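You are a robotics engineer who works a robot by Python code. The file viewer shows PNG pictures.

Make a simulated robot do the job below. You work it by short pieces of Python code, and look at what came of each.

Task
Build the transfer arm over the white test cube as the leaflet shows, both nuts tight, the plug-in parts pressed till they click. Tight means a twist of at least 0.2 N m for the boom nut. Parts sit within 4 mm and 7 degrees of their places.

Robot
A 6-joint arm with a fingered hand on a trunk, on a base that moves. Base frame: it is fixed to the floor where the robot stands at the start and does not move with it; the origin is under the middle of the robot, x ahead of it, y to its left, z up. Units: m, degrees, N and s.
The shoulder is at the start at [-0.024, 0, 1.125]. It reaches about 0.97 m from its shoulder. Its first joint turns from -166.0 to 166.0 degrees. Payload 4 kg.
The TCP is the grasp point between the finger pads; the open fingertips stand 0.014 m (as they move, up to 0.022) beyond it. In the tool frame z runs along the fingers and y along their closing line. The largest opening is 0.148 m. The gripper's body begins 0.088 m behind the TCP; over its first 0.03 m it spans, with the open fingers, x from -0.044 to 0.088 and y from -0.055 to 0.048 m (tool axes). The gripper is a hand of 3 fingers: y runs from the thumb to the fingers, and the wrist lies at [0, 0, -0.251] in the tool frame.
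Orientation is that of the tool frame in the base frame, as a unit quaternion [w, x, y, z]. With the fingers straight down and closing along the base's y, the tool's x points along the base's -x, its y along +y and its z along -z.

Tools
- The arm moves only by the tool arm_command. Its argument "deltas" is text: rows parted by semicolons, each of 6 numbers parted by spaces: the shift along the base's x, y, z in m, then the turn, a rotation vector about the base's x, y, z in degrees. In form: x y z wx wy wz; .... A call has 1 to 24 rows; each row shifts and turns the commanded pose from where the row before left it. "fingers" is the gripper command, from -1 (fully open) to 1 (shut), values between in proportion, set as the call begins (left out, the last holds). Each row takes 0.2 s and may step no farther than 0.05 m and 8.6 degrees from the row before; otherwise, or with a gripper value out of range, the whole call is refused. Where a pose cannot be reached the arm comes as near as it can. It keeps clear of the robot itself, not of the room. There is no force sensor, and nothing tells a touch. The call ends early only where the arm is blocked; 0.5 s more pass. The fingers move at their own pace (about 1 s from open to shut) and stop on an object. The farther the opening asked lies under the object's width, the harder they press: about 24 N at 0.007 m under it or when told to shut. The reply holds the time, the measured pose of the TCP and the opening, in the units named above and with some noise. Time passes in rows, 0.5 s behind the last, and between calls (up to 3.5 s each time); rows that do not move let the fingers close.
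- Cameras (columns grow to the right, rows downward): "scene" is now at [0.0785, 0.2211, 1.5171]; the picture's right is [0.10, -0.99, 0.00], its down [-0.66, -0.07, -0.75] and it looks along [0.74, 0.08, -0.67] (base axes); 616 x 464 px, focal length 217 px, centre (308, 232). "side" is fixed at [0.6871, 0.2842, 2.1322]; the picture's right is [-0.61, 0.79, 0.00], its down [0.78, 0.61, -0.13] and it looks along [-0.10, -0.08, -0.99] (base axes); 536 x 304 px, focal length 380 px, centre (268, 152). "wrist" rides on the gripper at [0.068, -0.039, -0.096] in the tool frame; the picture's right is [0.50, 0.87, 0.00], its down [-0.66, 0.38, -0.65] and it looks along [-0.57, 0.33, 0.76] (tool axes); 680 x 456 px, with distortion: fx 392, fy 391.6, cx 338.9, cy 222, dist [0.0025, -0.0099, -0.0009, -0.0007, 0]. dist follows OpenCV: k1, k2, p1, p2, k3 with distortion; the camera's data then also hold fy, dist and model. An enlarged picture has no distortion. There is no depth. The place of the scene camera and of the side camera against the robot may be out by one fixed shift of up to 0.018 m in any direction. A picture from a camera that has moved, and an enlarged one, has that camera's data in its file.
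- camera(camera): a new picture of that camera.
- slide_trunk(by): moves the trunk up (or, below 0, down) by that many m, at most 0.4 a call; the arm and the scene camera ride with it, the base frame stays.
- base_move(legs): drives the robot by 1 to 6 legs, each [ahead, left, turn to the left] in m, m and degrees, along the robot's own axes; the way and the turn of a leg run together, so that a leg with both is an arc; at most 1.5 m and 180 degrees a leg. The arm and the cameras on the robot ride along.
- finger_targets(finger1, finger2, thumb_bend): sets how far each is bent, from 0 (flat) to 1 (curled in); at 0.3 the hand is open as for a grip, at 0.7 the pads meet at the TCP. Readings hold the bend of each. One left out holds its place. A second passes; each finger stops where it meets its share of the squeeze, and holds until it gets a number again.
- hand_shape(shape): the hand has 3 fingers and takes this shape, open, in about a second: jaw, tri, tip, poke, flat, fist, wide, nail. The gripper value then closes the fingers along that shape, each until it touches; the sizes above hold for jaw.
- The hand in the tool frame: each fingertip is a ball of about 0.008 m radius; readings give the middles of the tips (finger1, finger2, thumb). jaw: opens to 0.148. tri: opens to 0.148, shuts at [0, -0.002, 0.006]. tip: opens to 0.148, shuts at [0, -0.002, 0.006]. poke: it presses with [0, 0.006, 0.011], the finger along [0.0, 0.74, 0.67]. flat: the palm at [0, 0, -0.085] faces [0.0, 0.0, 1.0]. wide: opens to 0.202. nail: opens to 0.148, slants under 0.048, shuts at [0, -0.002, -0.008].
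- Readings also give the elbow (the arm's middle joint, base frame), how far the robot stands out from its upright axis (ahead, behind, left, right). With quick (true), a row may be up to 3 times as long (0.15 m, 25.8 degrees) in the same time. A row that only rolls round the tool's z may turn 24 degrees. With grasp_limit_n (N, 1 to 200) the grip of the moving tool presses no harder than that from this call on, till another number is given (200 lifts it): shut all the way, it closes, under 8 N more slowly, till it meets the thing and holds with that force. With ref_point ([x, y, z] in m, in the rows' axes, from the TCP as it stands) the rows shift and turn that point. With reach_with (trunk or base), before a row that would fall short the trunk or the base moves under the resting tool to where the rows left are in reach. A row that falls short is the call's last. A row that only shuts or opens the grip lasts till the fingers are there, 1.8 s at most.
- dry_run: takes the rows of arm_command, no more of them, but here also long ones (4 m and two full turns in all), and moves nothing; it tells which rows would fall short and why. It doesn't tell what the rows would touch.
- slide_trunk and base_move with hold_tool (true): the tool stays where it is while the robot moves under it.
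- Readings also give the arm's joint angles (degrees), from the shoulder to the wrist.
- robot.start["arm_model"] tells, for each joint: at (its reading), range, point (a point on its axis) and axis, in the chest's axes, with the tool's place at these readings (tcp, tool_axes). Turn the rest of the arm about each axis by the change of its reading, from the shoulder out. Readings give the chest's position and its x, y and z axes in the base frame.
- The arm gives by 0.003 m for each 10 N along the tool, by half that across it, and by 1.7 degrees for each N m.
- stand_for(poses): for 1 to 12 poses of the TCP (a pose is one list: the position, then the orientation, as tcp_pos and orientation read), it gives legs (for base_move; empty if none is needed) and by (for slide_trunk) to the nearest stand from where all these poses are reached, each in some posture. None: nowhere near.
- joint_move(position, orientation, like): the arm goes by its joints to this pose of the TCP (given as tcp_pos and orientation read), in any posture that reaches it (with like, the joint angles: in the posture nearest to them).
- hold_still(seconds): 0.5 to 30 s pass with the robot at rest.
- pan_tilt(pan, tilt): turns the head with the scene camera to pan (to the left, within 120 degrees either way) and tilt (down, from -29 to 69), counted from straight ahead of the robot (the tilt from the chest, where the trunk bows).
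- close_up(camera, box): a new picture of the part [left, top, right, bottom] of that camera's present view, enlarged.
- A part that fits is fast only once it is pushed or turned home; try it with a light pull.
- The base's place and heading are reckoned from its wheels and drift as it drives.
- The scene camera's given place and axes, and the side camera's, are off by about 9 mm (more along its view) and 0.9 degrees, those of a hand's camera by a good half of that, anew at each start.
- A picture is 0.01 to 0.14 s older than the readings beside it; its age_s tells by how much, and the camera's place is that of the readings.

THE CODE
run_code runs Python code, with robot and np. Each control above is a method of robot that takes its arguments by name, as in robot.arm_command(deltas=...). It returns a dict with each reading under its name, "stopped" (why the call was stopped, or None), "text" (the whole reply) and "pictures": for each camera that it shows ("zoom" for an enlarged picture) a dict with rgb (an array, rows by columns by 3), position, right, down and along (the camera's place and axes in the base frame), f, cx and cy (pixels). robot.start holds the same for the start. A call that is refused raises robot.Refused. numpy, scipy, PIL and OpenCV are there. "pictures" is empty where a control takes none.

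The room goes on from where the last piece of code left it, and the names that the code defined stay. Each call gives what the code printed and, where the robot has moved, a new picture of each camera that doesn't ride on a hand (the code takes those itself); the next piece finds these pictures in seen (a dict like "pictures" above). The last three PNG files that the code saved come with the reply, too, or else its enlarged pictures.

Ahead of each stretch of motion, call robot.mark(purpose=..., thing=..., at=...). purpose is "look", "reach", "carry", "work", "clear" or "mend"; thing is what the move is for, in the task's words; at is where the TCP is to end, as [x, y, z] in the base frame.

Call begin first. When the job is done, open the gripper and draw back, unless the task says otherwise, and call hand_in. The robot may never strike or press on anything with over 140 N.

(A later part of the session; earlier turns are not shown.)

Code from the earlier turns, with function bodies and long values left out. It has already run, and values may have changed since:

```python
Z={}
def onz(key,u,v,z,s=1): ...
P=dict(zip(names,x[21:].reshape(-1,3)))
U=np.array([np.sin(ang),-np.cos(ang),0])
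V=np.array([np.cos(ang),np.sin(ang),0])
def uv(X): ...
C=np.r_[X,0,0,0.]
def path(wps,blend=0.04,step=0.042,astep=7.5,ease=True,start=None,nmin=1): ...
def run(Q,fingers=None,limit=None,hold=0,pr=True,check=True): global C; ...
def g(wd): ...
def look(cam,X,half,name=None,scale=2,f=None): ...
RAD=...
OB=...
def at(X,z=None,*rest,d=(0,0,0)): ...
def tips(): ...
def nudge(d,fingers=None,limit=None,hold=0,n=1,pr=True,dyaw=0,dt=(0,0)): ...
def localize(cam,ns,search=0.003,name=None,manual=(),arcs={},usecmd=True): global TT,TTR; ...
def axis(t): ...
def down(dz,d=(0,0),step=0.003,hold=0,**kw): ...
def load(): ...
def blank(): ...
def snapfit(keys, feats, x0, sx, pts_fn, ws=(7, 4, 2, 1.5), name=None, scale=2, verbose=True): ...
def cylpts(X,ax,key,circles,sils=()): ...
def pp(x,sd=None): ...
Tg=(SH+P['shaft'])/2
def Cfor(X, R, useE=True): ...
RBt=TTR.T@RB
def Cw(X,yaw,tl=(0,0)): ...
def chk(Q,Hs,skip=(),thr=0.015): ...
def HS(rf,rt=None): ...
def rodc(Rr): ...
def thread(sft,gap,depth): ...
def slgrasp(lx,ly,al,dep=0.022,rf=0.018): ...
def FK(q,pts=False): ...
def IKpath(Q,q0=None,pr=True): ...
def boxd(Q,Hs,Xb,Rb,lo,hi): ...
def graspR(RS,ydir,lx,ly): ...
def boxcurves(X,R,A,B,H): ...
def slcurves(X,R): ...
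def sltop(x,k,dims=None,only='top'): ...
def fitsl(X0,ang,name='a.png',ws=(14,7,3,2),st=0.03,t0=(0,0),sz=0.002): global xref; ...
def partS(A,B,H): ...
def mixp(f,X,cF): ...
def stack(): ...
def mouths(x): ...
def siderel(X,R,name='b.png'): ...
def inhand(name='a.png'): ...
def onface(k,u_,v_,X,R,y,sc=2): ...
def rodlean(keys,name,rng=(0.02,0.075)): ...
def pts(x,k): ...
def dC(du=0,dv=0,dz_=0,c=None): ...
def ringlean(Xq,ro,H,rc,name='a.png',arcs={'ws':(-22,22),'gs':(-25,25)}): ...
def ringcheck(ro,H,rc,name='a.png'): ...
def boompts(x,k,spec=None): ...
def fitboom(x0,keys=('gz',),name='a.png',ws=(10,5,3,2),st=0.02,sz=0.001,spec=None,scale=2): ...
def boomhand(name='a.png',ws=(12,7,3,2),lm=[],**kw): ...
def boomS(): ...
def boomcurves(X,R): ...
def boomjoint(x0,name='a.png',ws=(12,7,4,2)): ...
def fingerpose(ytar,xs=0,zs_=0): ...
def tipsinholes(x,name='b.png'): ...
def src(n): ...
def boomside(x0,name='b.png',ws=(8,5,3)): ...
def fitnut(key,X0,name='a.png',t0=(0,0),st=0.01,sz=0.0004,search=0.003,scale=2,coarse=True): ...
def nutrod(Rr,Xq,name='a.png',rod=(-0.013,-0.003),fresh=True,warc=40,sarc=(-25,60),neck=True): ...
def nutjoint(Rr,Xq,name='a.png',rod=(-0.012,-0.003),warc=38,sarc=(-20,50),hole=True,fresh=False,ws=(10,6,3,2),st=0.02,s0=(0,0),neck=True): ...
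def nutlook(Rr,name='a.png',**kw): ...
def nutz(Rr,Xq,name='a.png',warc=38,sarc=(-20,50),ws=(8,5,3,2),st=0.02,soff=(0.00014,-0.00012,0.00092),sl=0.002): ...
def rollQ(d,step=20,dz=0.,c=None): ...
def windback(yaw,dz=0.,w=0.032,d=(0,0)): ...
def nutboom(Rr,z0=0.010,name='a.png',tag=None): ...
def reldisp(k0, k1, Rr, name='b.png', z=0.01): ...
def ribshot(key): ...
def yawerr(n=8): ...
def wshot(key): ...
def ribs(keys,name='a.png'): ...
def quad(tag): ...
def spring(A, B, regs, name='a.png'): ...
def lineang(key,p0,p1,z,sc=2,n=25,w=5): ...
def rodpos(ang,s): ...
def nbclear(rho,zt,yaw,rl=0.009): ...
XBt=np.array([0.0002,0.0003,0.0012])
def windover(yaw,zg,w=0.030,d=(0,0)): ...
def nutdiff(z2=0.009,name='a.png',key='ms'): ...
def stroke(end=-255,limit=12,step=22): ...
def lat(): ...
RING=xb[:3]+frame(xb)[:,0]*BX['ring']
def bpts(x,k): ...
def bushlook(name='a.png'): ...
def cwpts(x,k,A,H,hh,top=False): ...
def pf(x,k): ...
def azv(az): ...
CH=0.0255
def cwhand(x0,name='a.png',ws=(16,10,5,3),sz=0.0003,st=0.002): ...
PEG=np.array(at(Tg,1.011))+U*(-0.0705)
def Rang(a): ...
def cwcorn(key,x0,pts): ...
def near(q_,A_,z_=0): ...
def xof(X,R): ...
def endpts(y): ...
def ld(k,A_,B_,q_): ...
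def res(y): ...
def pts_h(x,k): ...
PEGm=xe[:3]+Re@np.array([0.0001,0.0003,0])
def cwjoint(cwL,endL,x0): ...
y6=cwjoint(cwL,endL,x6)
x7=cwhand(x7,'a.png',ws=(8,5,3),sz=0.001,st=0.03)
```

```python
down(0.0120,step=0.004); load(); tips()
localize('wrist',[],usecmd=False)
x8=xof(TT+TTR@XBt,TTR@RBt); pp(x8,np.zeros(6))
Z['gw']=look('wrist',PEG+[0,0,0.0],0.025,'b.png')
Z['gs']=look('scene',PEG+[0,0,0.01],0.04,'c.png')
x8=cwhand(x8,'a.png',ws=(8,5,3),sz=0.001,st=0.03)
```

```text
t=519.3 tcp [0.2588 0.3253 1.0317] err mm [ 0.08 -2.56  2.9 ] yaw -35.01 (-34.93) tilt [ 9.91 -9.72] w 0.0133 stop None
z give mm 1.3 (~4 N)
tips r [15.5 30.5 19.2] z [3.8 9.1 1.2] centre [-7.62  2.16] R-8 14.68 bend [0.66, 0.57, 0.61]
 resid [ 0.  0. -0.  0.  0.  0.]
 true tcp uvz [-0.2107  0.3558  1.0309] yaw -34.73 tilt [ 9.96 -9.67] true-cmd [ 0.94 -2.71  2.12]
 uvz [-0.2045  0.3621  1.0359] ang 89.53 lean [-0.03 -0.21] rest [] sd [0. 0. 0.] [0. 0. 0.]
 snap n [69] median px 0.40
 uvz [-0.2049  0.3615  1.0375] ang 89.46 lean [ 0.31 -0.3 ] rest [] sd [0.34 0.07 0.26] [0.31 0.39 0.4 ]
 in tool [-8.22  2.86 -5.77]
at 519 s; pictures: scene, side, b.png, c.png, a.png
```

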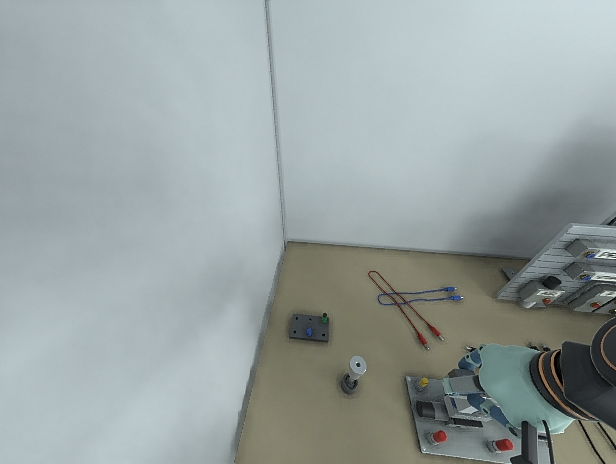

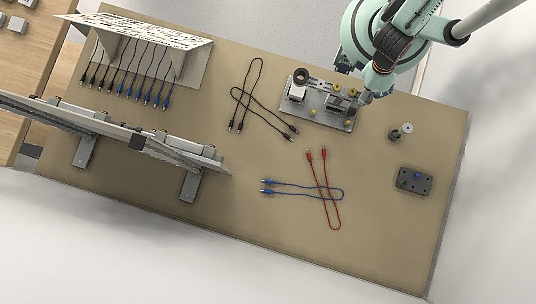

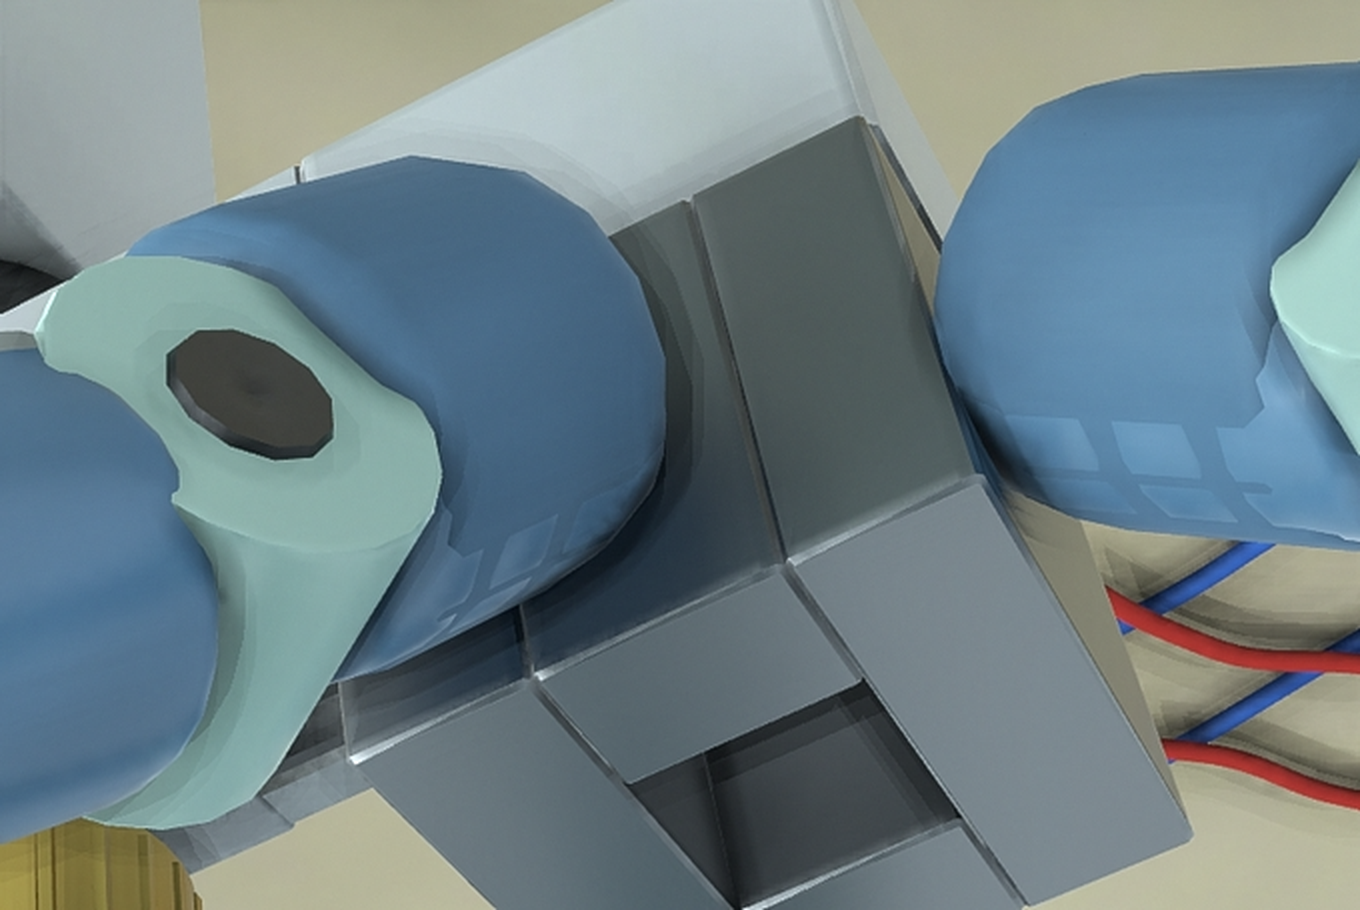

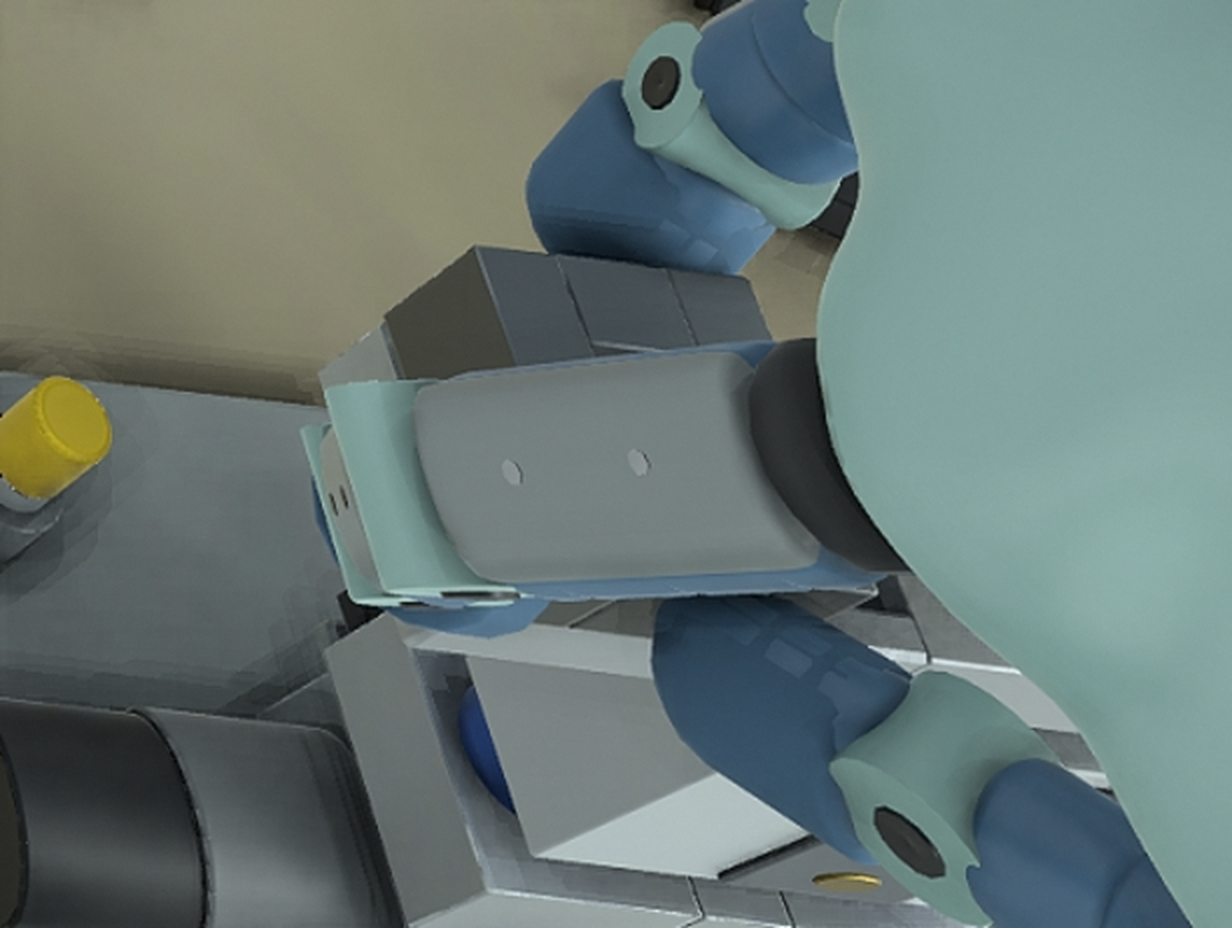

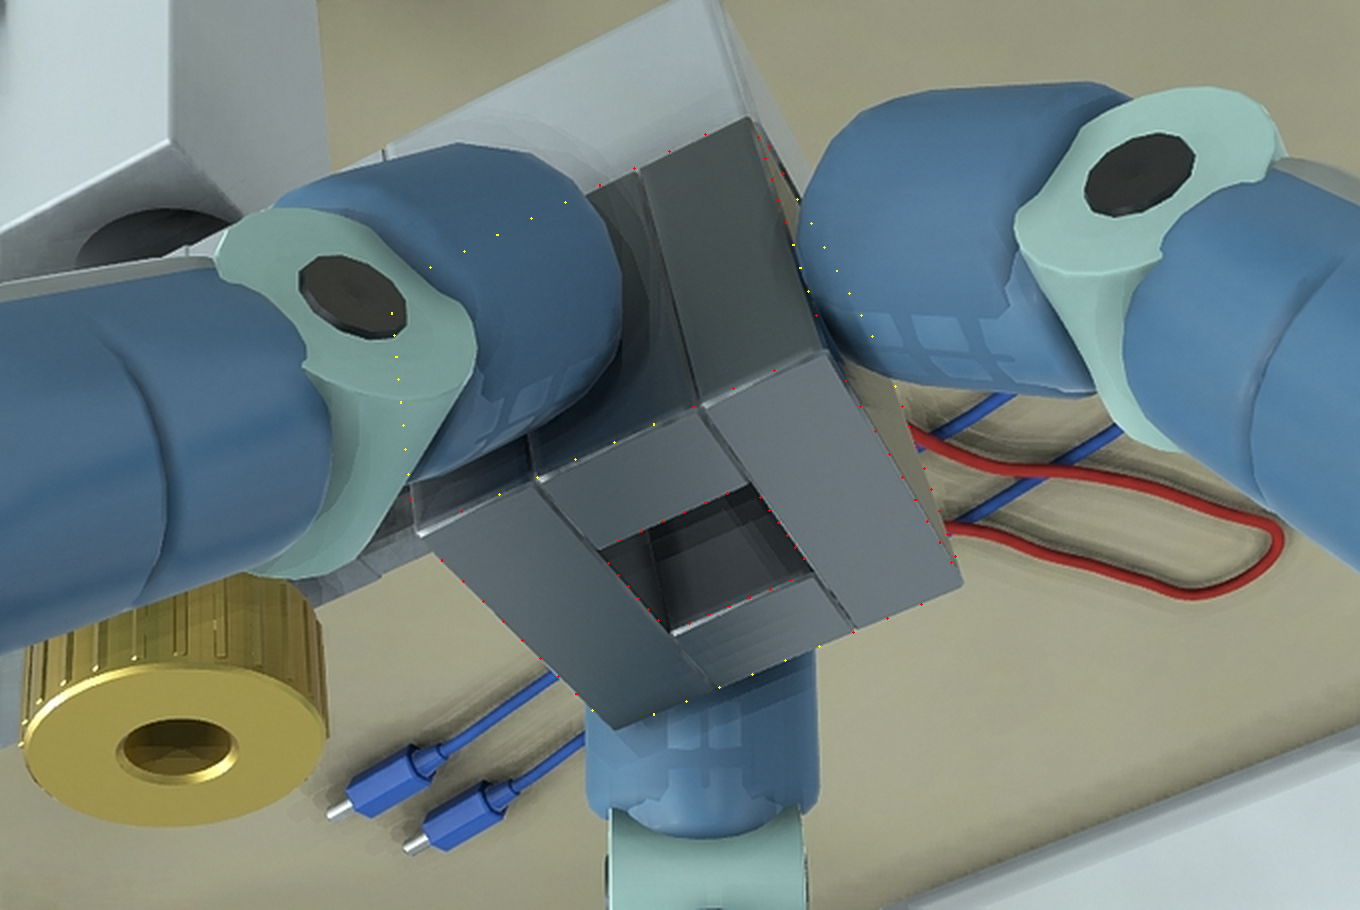

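```python
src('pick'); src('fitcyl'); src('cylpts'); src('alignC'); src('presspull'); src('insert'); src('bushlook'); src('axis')
print(uv(P['stem']),RAD['stem'],OB['stem'],OB['cup'])
Z['gs']=look('scene',P['stem']-[0,0,0.07],0.085,'a.png')
Z['gd']=look('side',P['stem']-[0,0,0.07],0.06,'b.png')
```

```text
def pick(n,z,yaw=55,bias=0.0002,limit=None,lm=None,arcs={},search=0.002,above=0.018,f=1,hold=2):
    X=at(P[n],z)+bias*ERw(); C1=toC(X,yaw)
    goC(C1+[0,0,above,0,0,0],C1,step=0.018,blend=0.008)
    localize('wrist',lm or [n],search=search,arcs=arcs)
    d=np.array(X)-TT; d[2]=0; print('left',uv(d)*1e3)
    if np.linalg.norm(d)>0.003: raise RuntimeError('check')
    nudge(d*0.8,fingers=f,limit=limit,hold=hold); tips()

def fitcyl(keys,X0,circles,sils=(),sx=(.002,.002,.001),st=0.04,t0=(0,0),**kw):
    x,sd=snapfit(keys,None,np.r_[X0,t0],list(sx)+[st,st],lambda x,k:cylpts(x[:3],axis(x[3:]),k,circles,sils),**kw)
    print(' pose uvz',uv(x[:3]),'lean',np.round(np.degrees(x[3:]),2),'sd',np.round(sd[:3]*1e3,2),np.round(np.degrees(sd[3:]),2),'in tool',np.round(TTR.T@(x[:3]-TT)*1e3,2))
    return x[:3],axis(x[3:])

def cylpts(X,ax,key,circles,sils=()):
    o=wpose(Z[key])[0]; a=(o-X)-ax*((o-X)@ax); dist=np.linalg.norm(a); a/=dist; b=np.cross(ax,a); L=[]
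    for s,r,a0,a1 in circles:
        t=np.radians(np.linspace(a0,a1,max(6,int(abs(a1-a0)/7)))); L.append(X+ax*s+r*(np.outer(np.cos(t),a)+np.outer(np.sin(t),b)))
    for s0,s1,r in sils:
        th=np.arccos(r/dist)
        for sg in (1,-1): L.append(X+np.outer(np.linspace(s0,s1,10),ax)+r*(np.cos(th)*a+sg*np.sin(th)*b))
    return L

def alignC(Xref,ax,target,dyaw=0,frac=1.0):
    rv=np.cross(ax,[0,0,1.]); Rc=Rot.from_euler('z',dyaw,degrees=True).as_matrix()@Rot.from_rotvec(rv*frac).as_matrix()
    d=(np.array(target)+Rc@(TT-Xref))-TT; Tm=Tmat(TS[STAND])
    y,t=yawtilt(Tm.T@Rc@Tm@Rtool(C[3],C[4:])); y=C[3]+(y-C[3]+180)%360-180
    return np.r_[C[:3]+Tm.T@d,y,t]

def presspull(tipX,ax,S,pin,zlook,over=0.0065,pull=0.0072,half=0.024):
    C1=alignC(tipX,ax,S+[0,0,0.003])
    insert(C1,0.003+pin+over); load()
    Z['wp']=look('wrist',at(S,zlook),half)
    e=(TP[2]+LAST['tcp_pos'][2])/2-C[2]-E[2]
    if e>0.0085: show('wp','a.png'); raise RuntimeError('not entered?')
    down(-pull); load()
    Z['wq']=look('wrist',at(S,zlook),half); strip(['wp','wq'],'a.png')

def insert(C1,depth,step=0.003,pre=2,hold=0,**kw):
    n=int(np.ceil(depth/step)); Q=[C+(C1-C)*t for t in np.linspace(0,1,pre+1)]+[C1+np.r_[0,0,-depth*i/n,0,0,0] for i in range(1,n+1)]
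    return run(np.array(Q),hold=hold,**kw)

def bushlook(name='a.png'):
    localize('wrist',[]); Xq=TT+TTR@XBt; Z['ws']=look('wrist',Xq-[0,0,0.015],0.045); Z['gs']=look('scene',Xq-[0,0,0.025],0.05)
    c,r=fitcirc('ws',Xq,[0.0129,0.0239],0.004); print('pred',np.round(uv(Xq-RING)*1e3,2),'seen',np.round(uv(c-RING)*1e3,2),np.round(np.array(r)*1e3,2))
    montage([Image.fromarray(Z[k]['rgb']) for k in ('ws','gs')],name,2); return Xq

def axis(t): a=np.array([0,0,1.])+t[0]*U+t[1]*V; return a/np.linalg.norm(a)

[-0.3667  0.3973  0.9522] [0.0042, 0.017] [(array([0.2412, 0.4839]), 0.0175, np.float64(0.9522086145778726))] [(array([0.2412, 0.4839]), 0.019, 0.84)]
at 519 s; pictures: a.png, b.png
```

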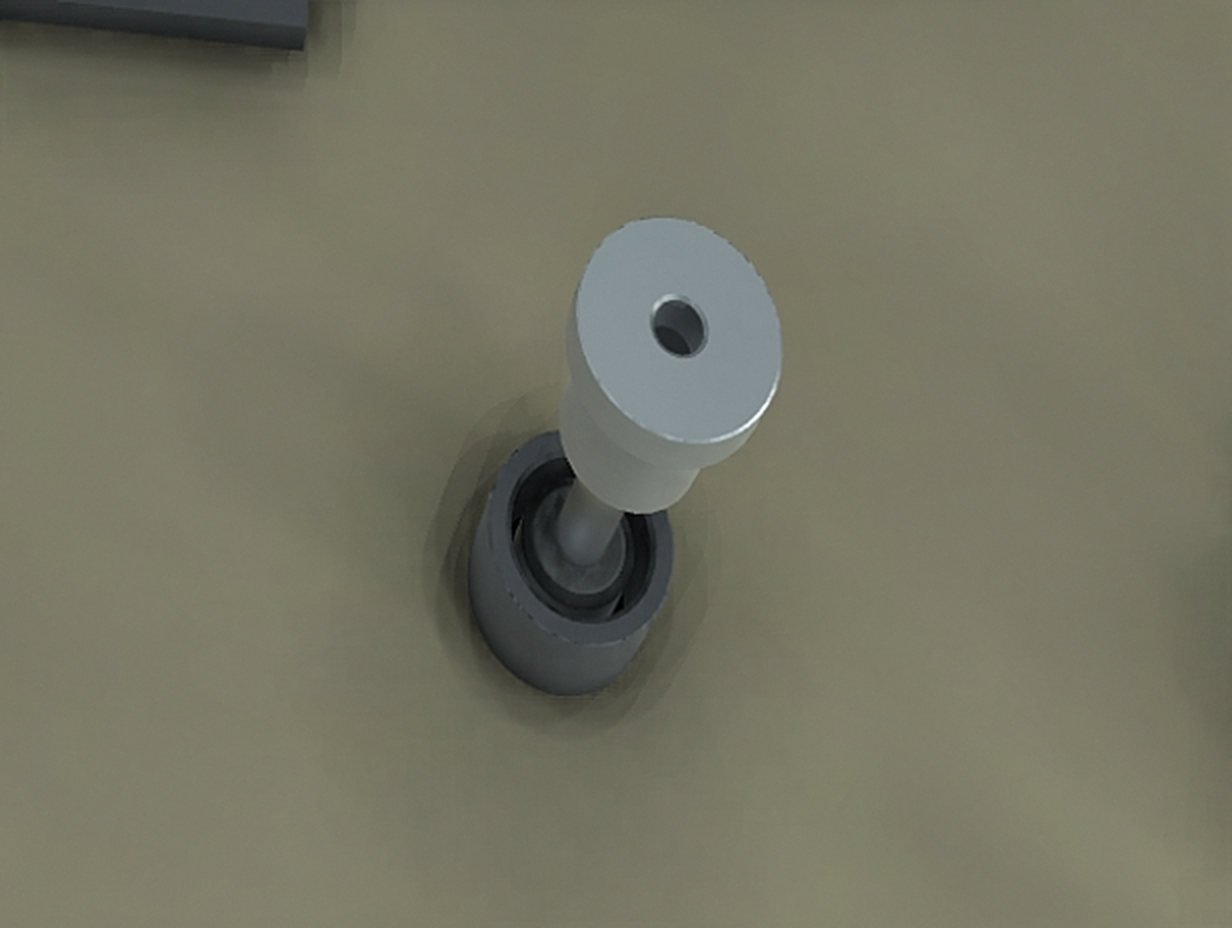

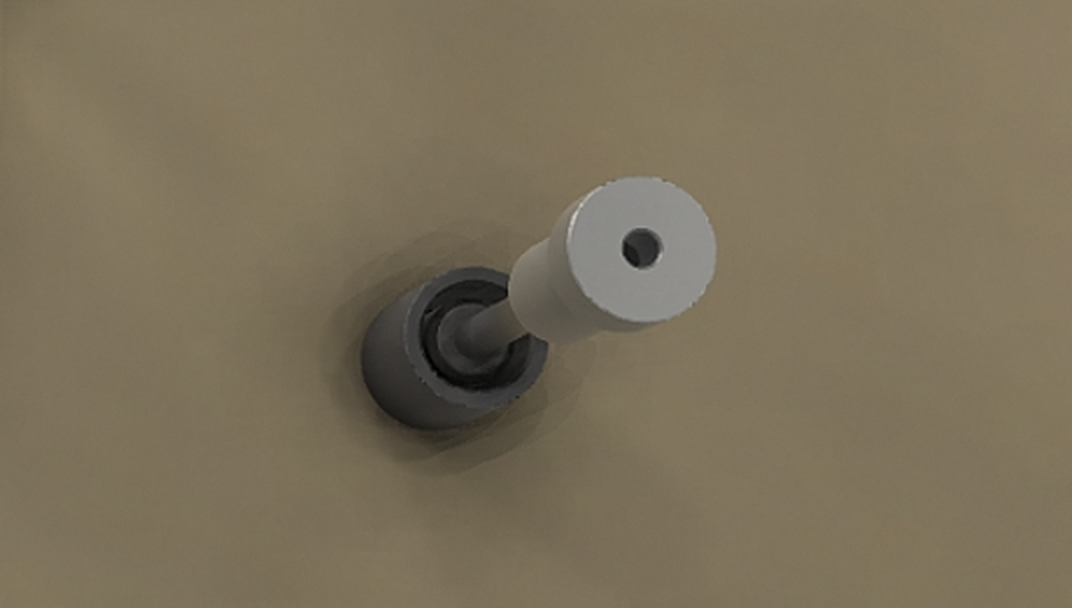

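```python
OB['cw']=[(PEGm[:2].copy(),0.0225,1.037)]
robot.mark(purpose='clear',thing='counterweight',at=[float(v) for v in TT+[0,0,0.04]])
run(np.array([C,C+[0,0,0.0012,0,0,0],C+[0,0,0.0015,0,0,0]]),fingers=g(0.06),limit=12,hold=1); tips()
Xs=np.array(at(P['stem'],0.9518))
cS=Cw(Xs+[0,0,0.022],-15)
c1=C+[0,0,0.04,0,0,0]; c2=cS.copy(); c2[2]=1.055; c2[:2]=cS[:2]+0.25*(C[:2]-cS[:2])
Q=path([c1,c2,cS],blend=[0.015,0.04],step=0.035)
chk(Q[2:],HS(0.039),thr=0.02); IKpath(Q)
Z['gw']=look('wrist',PEG+[0,0,0.01],0.045,'a.png')
```

```text
t=520.3 tcp [0.2588 0.3253 1.0317] err mm [ 0.13 -2.56  1.43] yaw -35.03 (-34.93) tilt [ 9.92 -9.62] w 0.0627 stop None
tips r [36.2 41.5 38.7] z [5.2 6.4 4.7] centre [-3.02  0.08] R-8 30.9 bend [0.55, 0.52, 0.52]
7 rows; near {'stem': 19.5, 'cw': 12.4}
 min [-25. -32. 130.  -6.  45. -62.] max [ 18.  -6. 144.  17.  58. -26.   0.] end [-25.  -6. 133.  -6.  45. -26.]
at 520 s; pictures: scene, side, a.png
```

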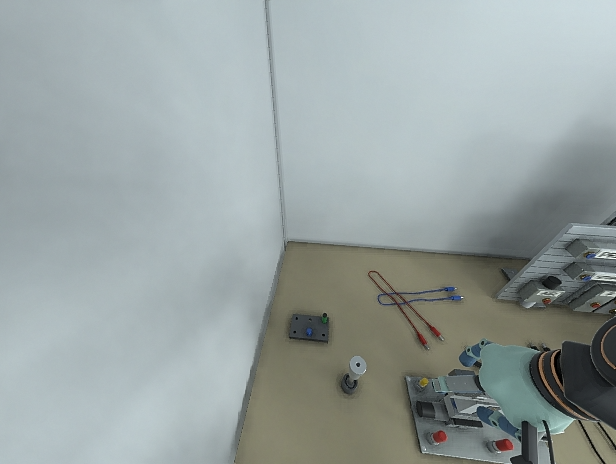

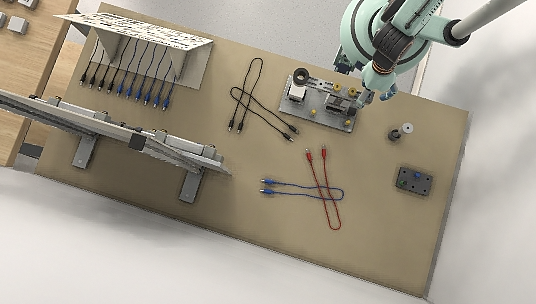

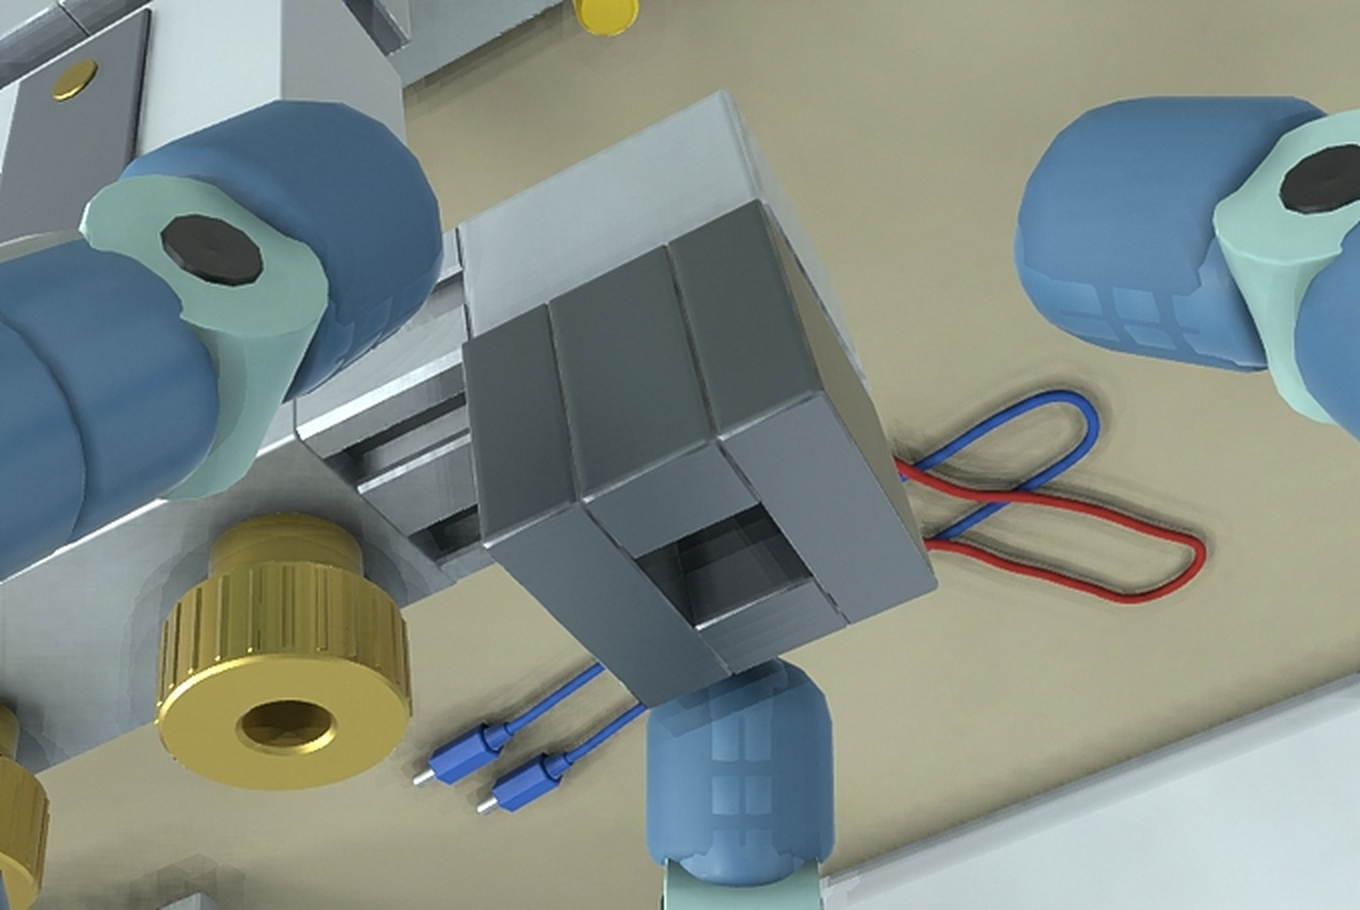

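```python
robot.mark(purpose='reach',thing='suction stem',at=[float(v) for v in Xs])
c1=C+[0,0,0.045,0,0,0]; c2=cS.copy(); c2[2]=1.07; c2[:2]=cS[:2]+0.25*(C[:2]-cS[:2])
Q=path([c1,c2,cS],blend=[0.012,0.04],step=0.03)
chk(Q[2:],HS(0.041),thr=0.02)
run(Q,fingers=g(0.056)); tips()
L,ims=localize('wrist',['stem'],search=0.004,name='b.png')
Z['gw']=look('wrist',P['stem']-[0,0,0.04],0.07,'a.png')
xb=boomside(np.r_[at(Tg,1.011),np.radians(0),0,0],name='c.png')
```

```text
9 rows; near {'cw': 18.4}
t=523.0 tcp [0.245  0.4878 0.9731] err mm [ 2.67 -0.93  0.18] yaw -14.89 (-14.97) tilt [ 0.23 -0.03] w 0.0548 stop None
tips r [36.4 35.7 35.6] z [6.3 5.6 5.4] centre [0.42 0.29] R-8 27.89 bend [0.55, 0.55, 0.56]
  stem [-0.58 -0.67] r [ 4.08 16.72]
 resid [ 0.5  1.6  0.2 -0.6  0.2  0.   0.2  0.5]
 true tcp uvz [-0.3676  0.3992  0.9739] yaw -14.60 tilt [ 0.26 -0.08] true-cmd [ 2.9  -1.45  0.99]
 snap n [151] median px 0.42
centre [ 0.12  0.46 -0.01] ang -0.54 ring [0.0057 0.3616 1.011 ]
at 523 s; pictures: scene, side, b.png, a.png, c.png
```

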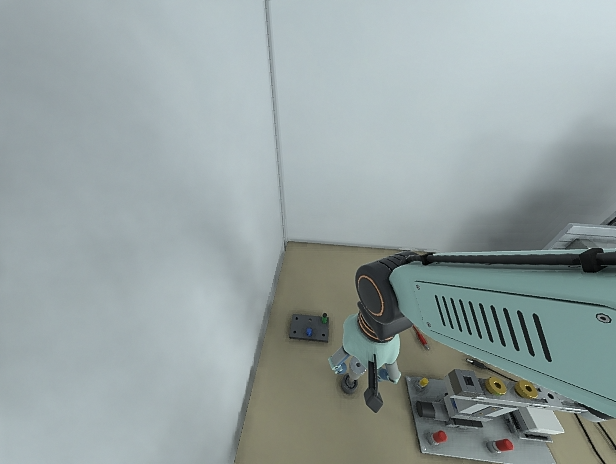

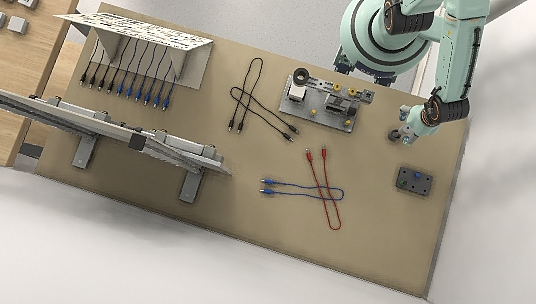

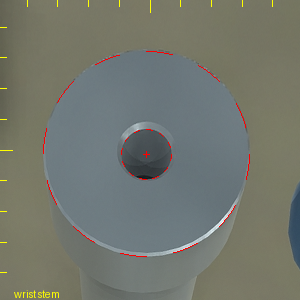

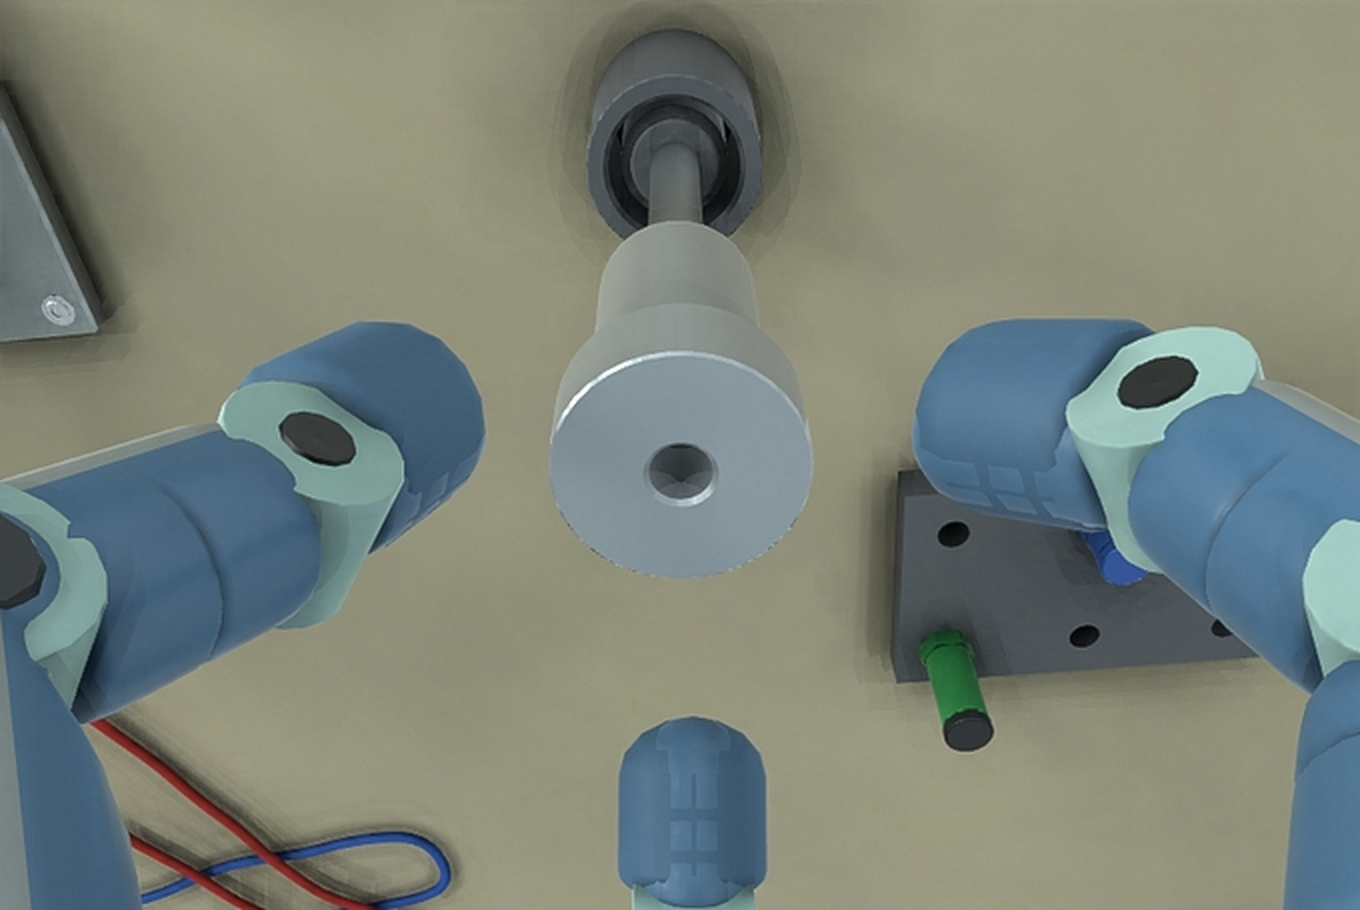

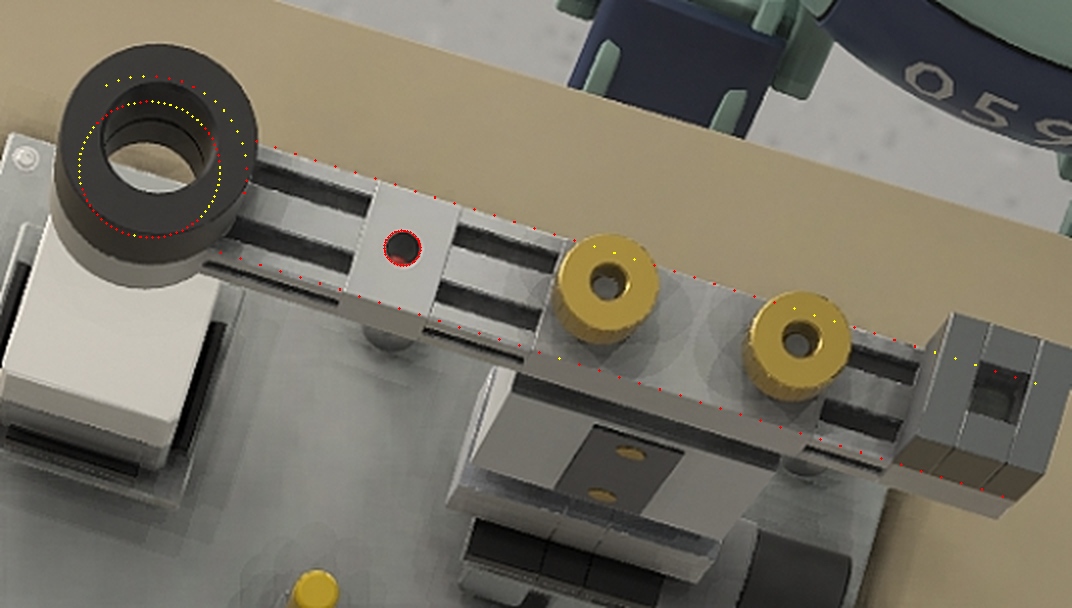

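```python
Z['gw']=look('wrist',P['stem']-[0,0,0.05],0.05)
def stpts(x,k):
    return cylpts(x[:3],axis(x[3:5]),k,[(-0.0003,x[5],90,270),(-0.0005,0.0042,-70,70),(-x[6],x[5],-70,70),(-x[8],x[7],-70,70)],[(-0.036,-0.048,x[7]),(-0.09,-0.105,x[9])])
xs,sd=snapfit(['gw'],None,np.r_[P['stem'],0,0,0.0168,0.017,0.0125,0.052,0.005],[.002,.002,.0003,.03,.03,.001,.004,.001,.006,.001],stpts,ws=(14,8,4,3),name='a.png')
print(uv(xs[:3]),np.degrees(xs[3:5]),xs[5:]*1e3,np.round(sd[3:5]*57.3,2))
```

```text
snap n [124] median px 0.23
[-0.3667  0.3976  0.9522] [-0.1536 -0.0251] [16.9012 13.6972 12.7292 52.4943  5.0109] [0.09 0.63]
at 523 s; pictures: a.png
```

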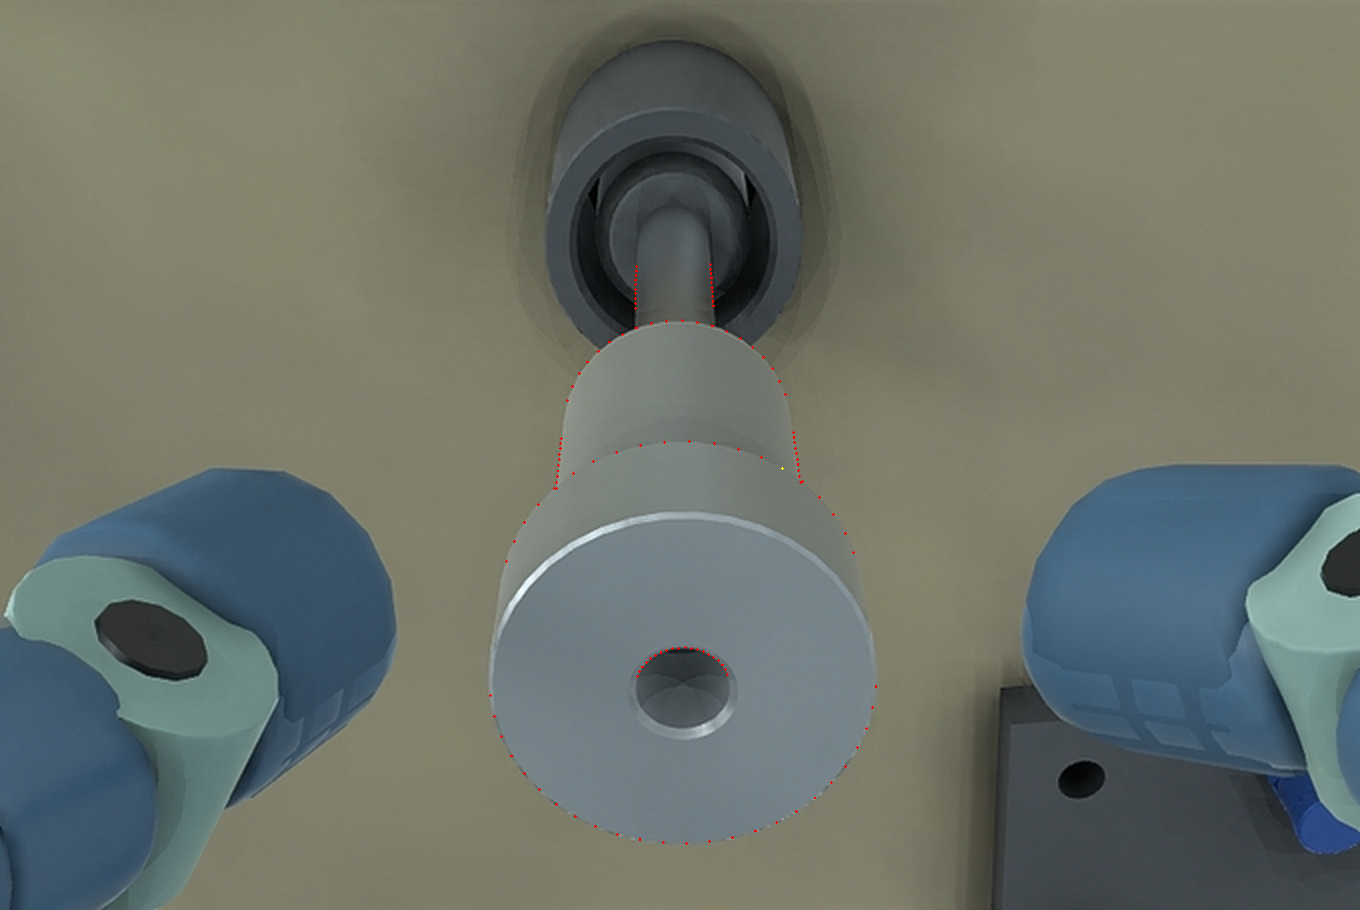

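```python
Xs=np.array(at(xs[:3],0.9530))
cG=Cfor(Xs,TTR); cG[4:]=C[4:]-[0.2,-0.05]
run(path([C+(cG-C)*[1,1,.4,1,1,1],cG],blend=0.004,step=0.012))
def stemfit(x0,name='a.png',ws=(12,6,3),sz=0.0005,half=0.05,extra=True):
    Z['gw']=look('wrist',x0[:3]-axis(x0[3:5])*0.05,half)
    f_=lambda x,k: cylpts(x[:3],axis(x[3:5]),k,[(-0.0003,0.0169,90,270),(-0.0005,0.0042,-70,70),(-0.0137,0.0169,-60,60),(-0.0525,0.01273,-70,70)],[(-0.036,-0.048,0.01273)]+([(-0.09,-0.105,0.005)] if extra else []))
    x,sd=snapfit(['gw'],None,x0,[.003,.003,sz,.04,.04],f_,ws=ws,name=name)
    print('top',uv(x[:3]),'lean',np.round(np.degrees(x[3:5]),2),'sd',np.round(sd[:3]*1e3,2),np.round(np.degrees(sd[3:]),2),'in tool',np.round(TTR.T@(x[:3]-TT)*1e3,2)); return x
localize('wrist',[])
xs1=stemfit(xs[:5]); print(uv(xs1[:3]-TT)*1e3)
```

```text
t=524.1 tcp [0.2436 0.4842 0.9531] err mm [ 2.43 -3.1   1.11] yaw -14.93 (-14.97) tilt [0.34 0.07] w 0.0548 stop None
 resid [0. 0. 0. 0. 0. 0.]
 true tcp uvz [-0.3656  0.3962  0.9526] yaw -14.65 tilt [0.34 0.08] true-cmd [ 1.98 -2.94  0.6 ]
 snap n [121] median px 0.24
top [-0.3673  0.3973  0.9521] lean [-0.08  0.12] sd [0.18 0.09 0.24] [0.07 0.16] in tool [0.09 2.   0.47]
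[-1.6825  1.0853 -0.4582]
at 524 s; pictures: scene, side, a.png
```

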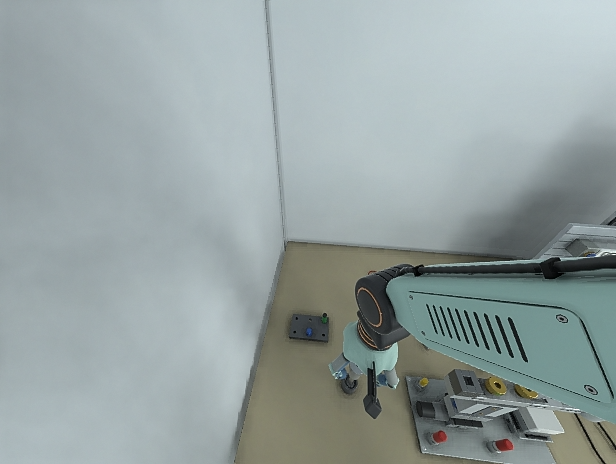

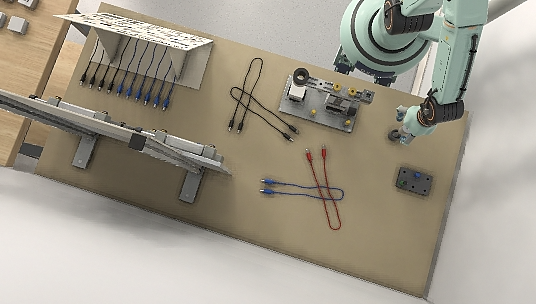

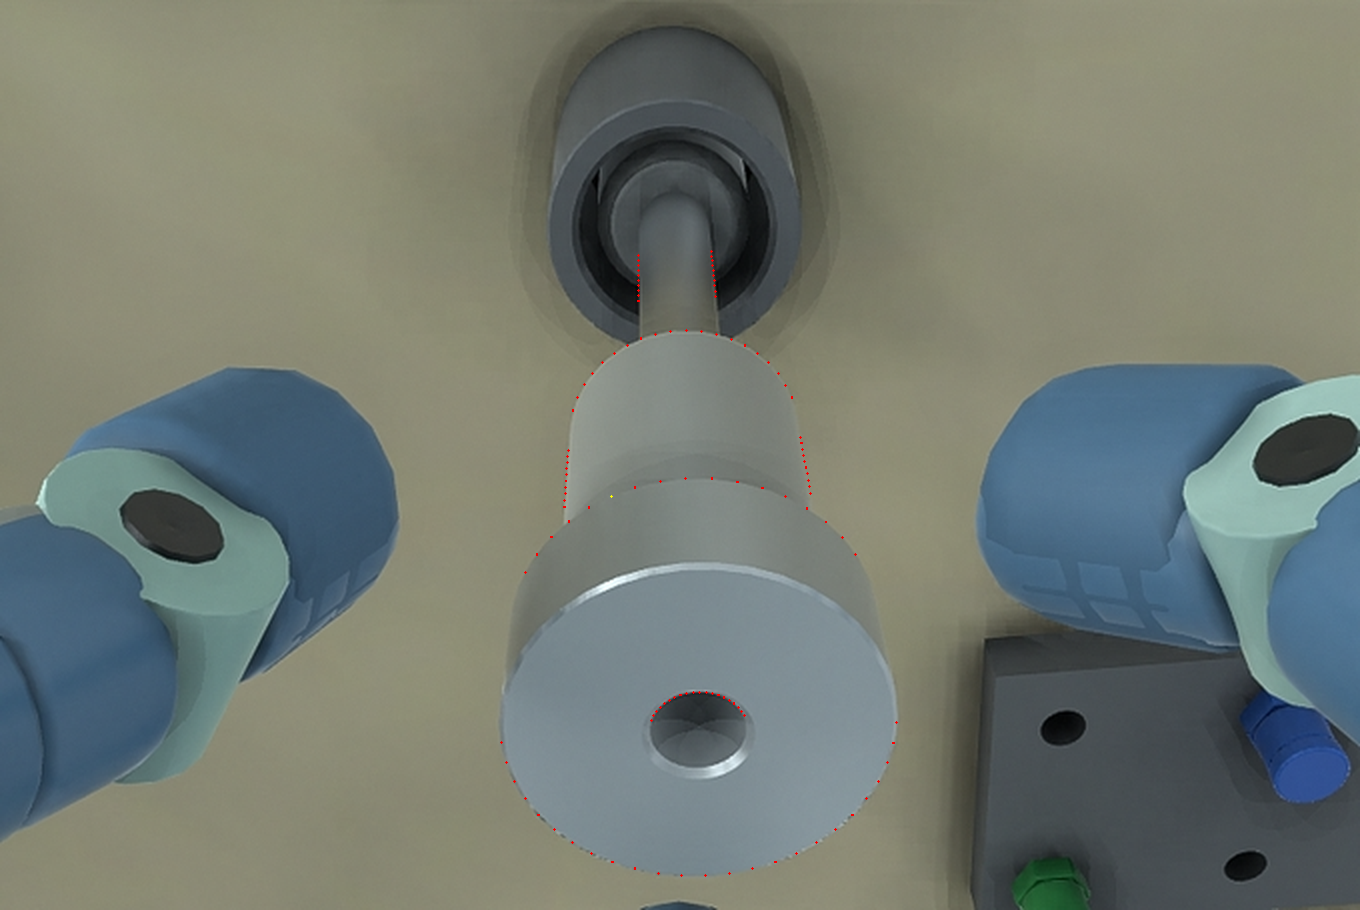

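```python
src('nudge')
nudge(-0.0013*U+0.0007*V,fingers=1,limit=14,hold=3); tips()
localize('wrist',[])
xs2=stemfit(xs1)
```

```text
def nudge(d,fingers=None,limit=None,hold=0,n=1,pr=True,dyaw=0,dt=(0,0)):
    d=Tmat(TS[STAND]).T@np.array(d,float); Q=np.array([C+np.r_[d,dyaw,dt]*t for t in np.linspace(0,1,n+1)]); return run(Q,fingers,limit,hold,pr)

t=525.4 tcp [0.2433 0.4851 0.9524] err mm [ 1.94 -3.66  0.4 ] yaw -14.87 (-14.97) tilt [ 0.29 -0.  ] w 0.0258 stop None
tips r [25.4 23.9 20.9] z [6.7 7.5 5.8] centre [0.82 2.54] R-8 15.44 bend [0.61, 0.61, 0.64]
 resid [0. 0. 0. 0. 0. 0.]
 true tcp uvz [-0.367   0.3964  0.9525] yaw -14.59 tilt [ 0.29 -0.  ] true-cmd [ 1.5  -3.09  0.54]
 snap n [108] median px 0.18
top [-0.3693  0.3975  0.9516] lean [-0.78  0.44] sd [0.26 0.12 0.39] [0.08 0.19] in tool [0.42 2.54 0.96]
at 525 s; pictures: scene, side, a.png
```

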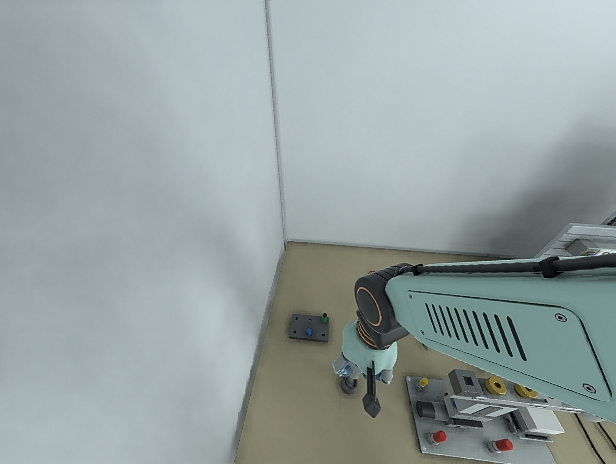

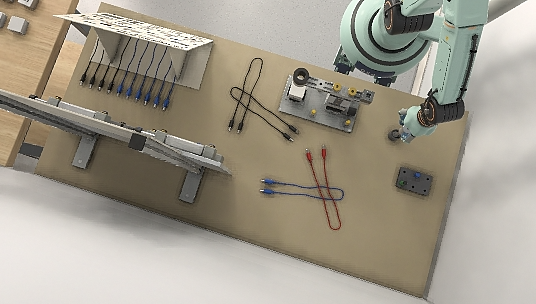

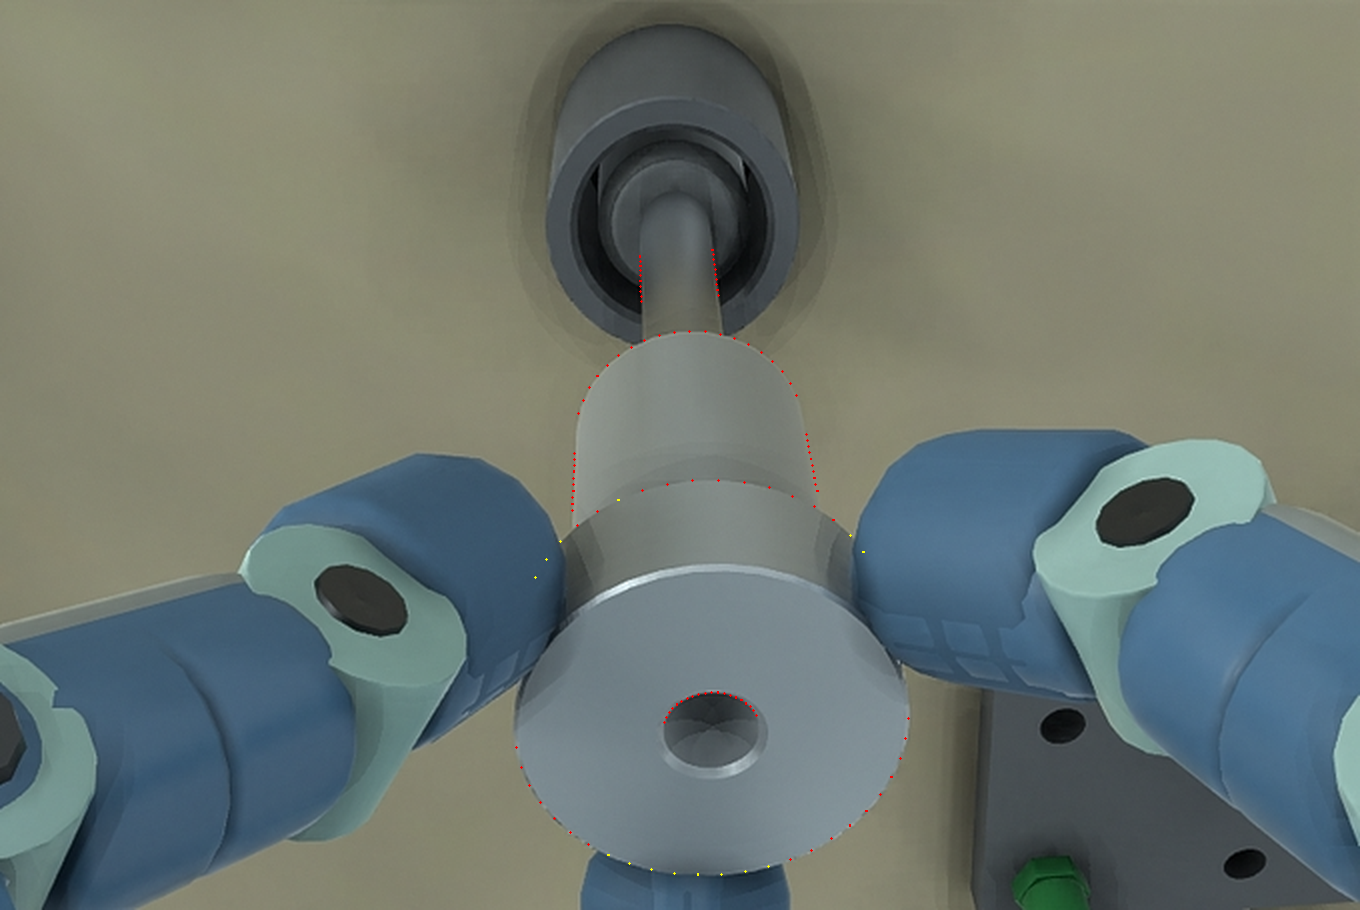

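```python
robot.mark(purpose='carry',thing='suction stem',at=[float(v) for v in RING+[0,0,0.036]])
XBt=TTR.T@(xs2[:3]-TT); AXt=TTR.T@axis(xs2[3:5])
run(np.array([C+[0,0,d_,0,0,0] for d_ in (0,0.006,0.014,0.024,0.036,0.048,0.056)])); tips()
def xst():
    n_=TTR@AXt; return np.r_[TT+TTR@XBt,(n_@U)/n_[2],(n_@V)/n_[2]]
localize('wrist',[])
xs3=stemfit(xst(),ws=(20,12,6,3))
Z['gs']=look('scene',at(P['stem'],0.86),0.05,'b.png')
Z['gd']=look('side',at(P['stem'],0.86),0.05,'c.png')
```

```text
t=527.0 tcp [0.2415 0.487  1.0108] err mm [ 0.19 -1.79  2.83] yaw -14.88 (-14.97) tilt [ 0.34 -0.09] w 0.0284 stop None
tips r [22.6 22.3 19. ] z [5.5 4.5 4.9] centre [0.18 2.4 ] R-8 13.4 bend [0.62, 0.63, 0.63]
 resid [-0. -0.  0.  0.  0.  0.]
 true tcp uvz [-0.3675  0.3957  1.0094] yaw -14.59 tilt [ 0.34 -0.09] true-cmd [ 0.69 -2.78  1.4 ]
 snap n [106] median px 0.25
top [-0.3699  0.3965  1.0099] lean [-0.63 -0.29] sd [0.24 0.12 0.36] [0.07 0.2 ] in tool [ 0.67  2.38 -0.49]
at 527 s; pictures: scene, side, a.png, b.png, c.png
```

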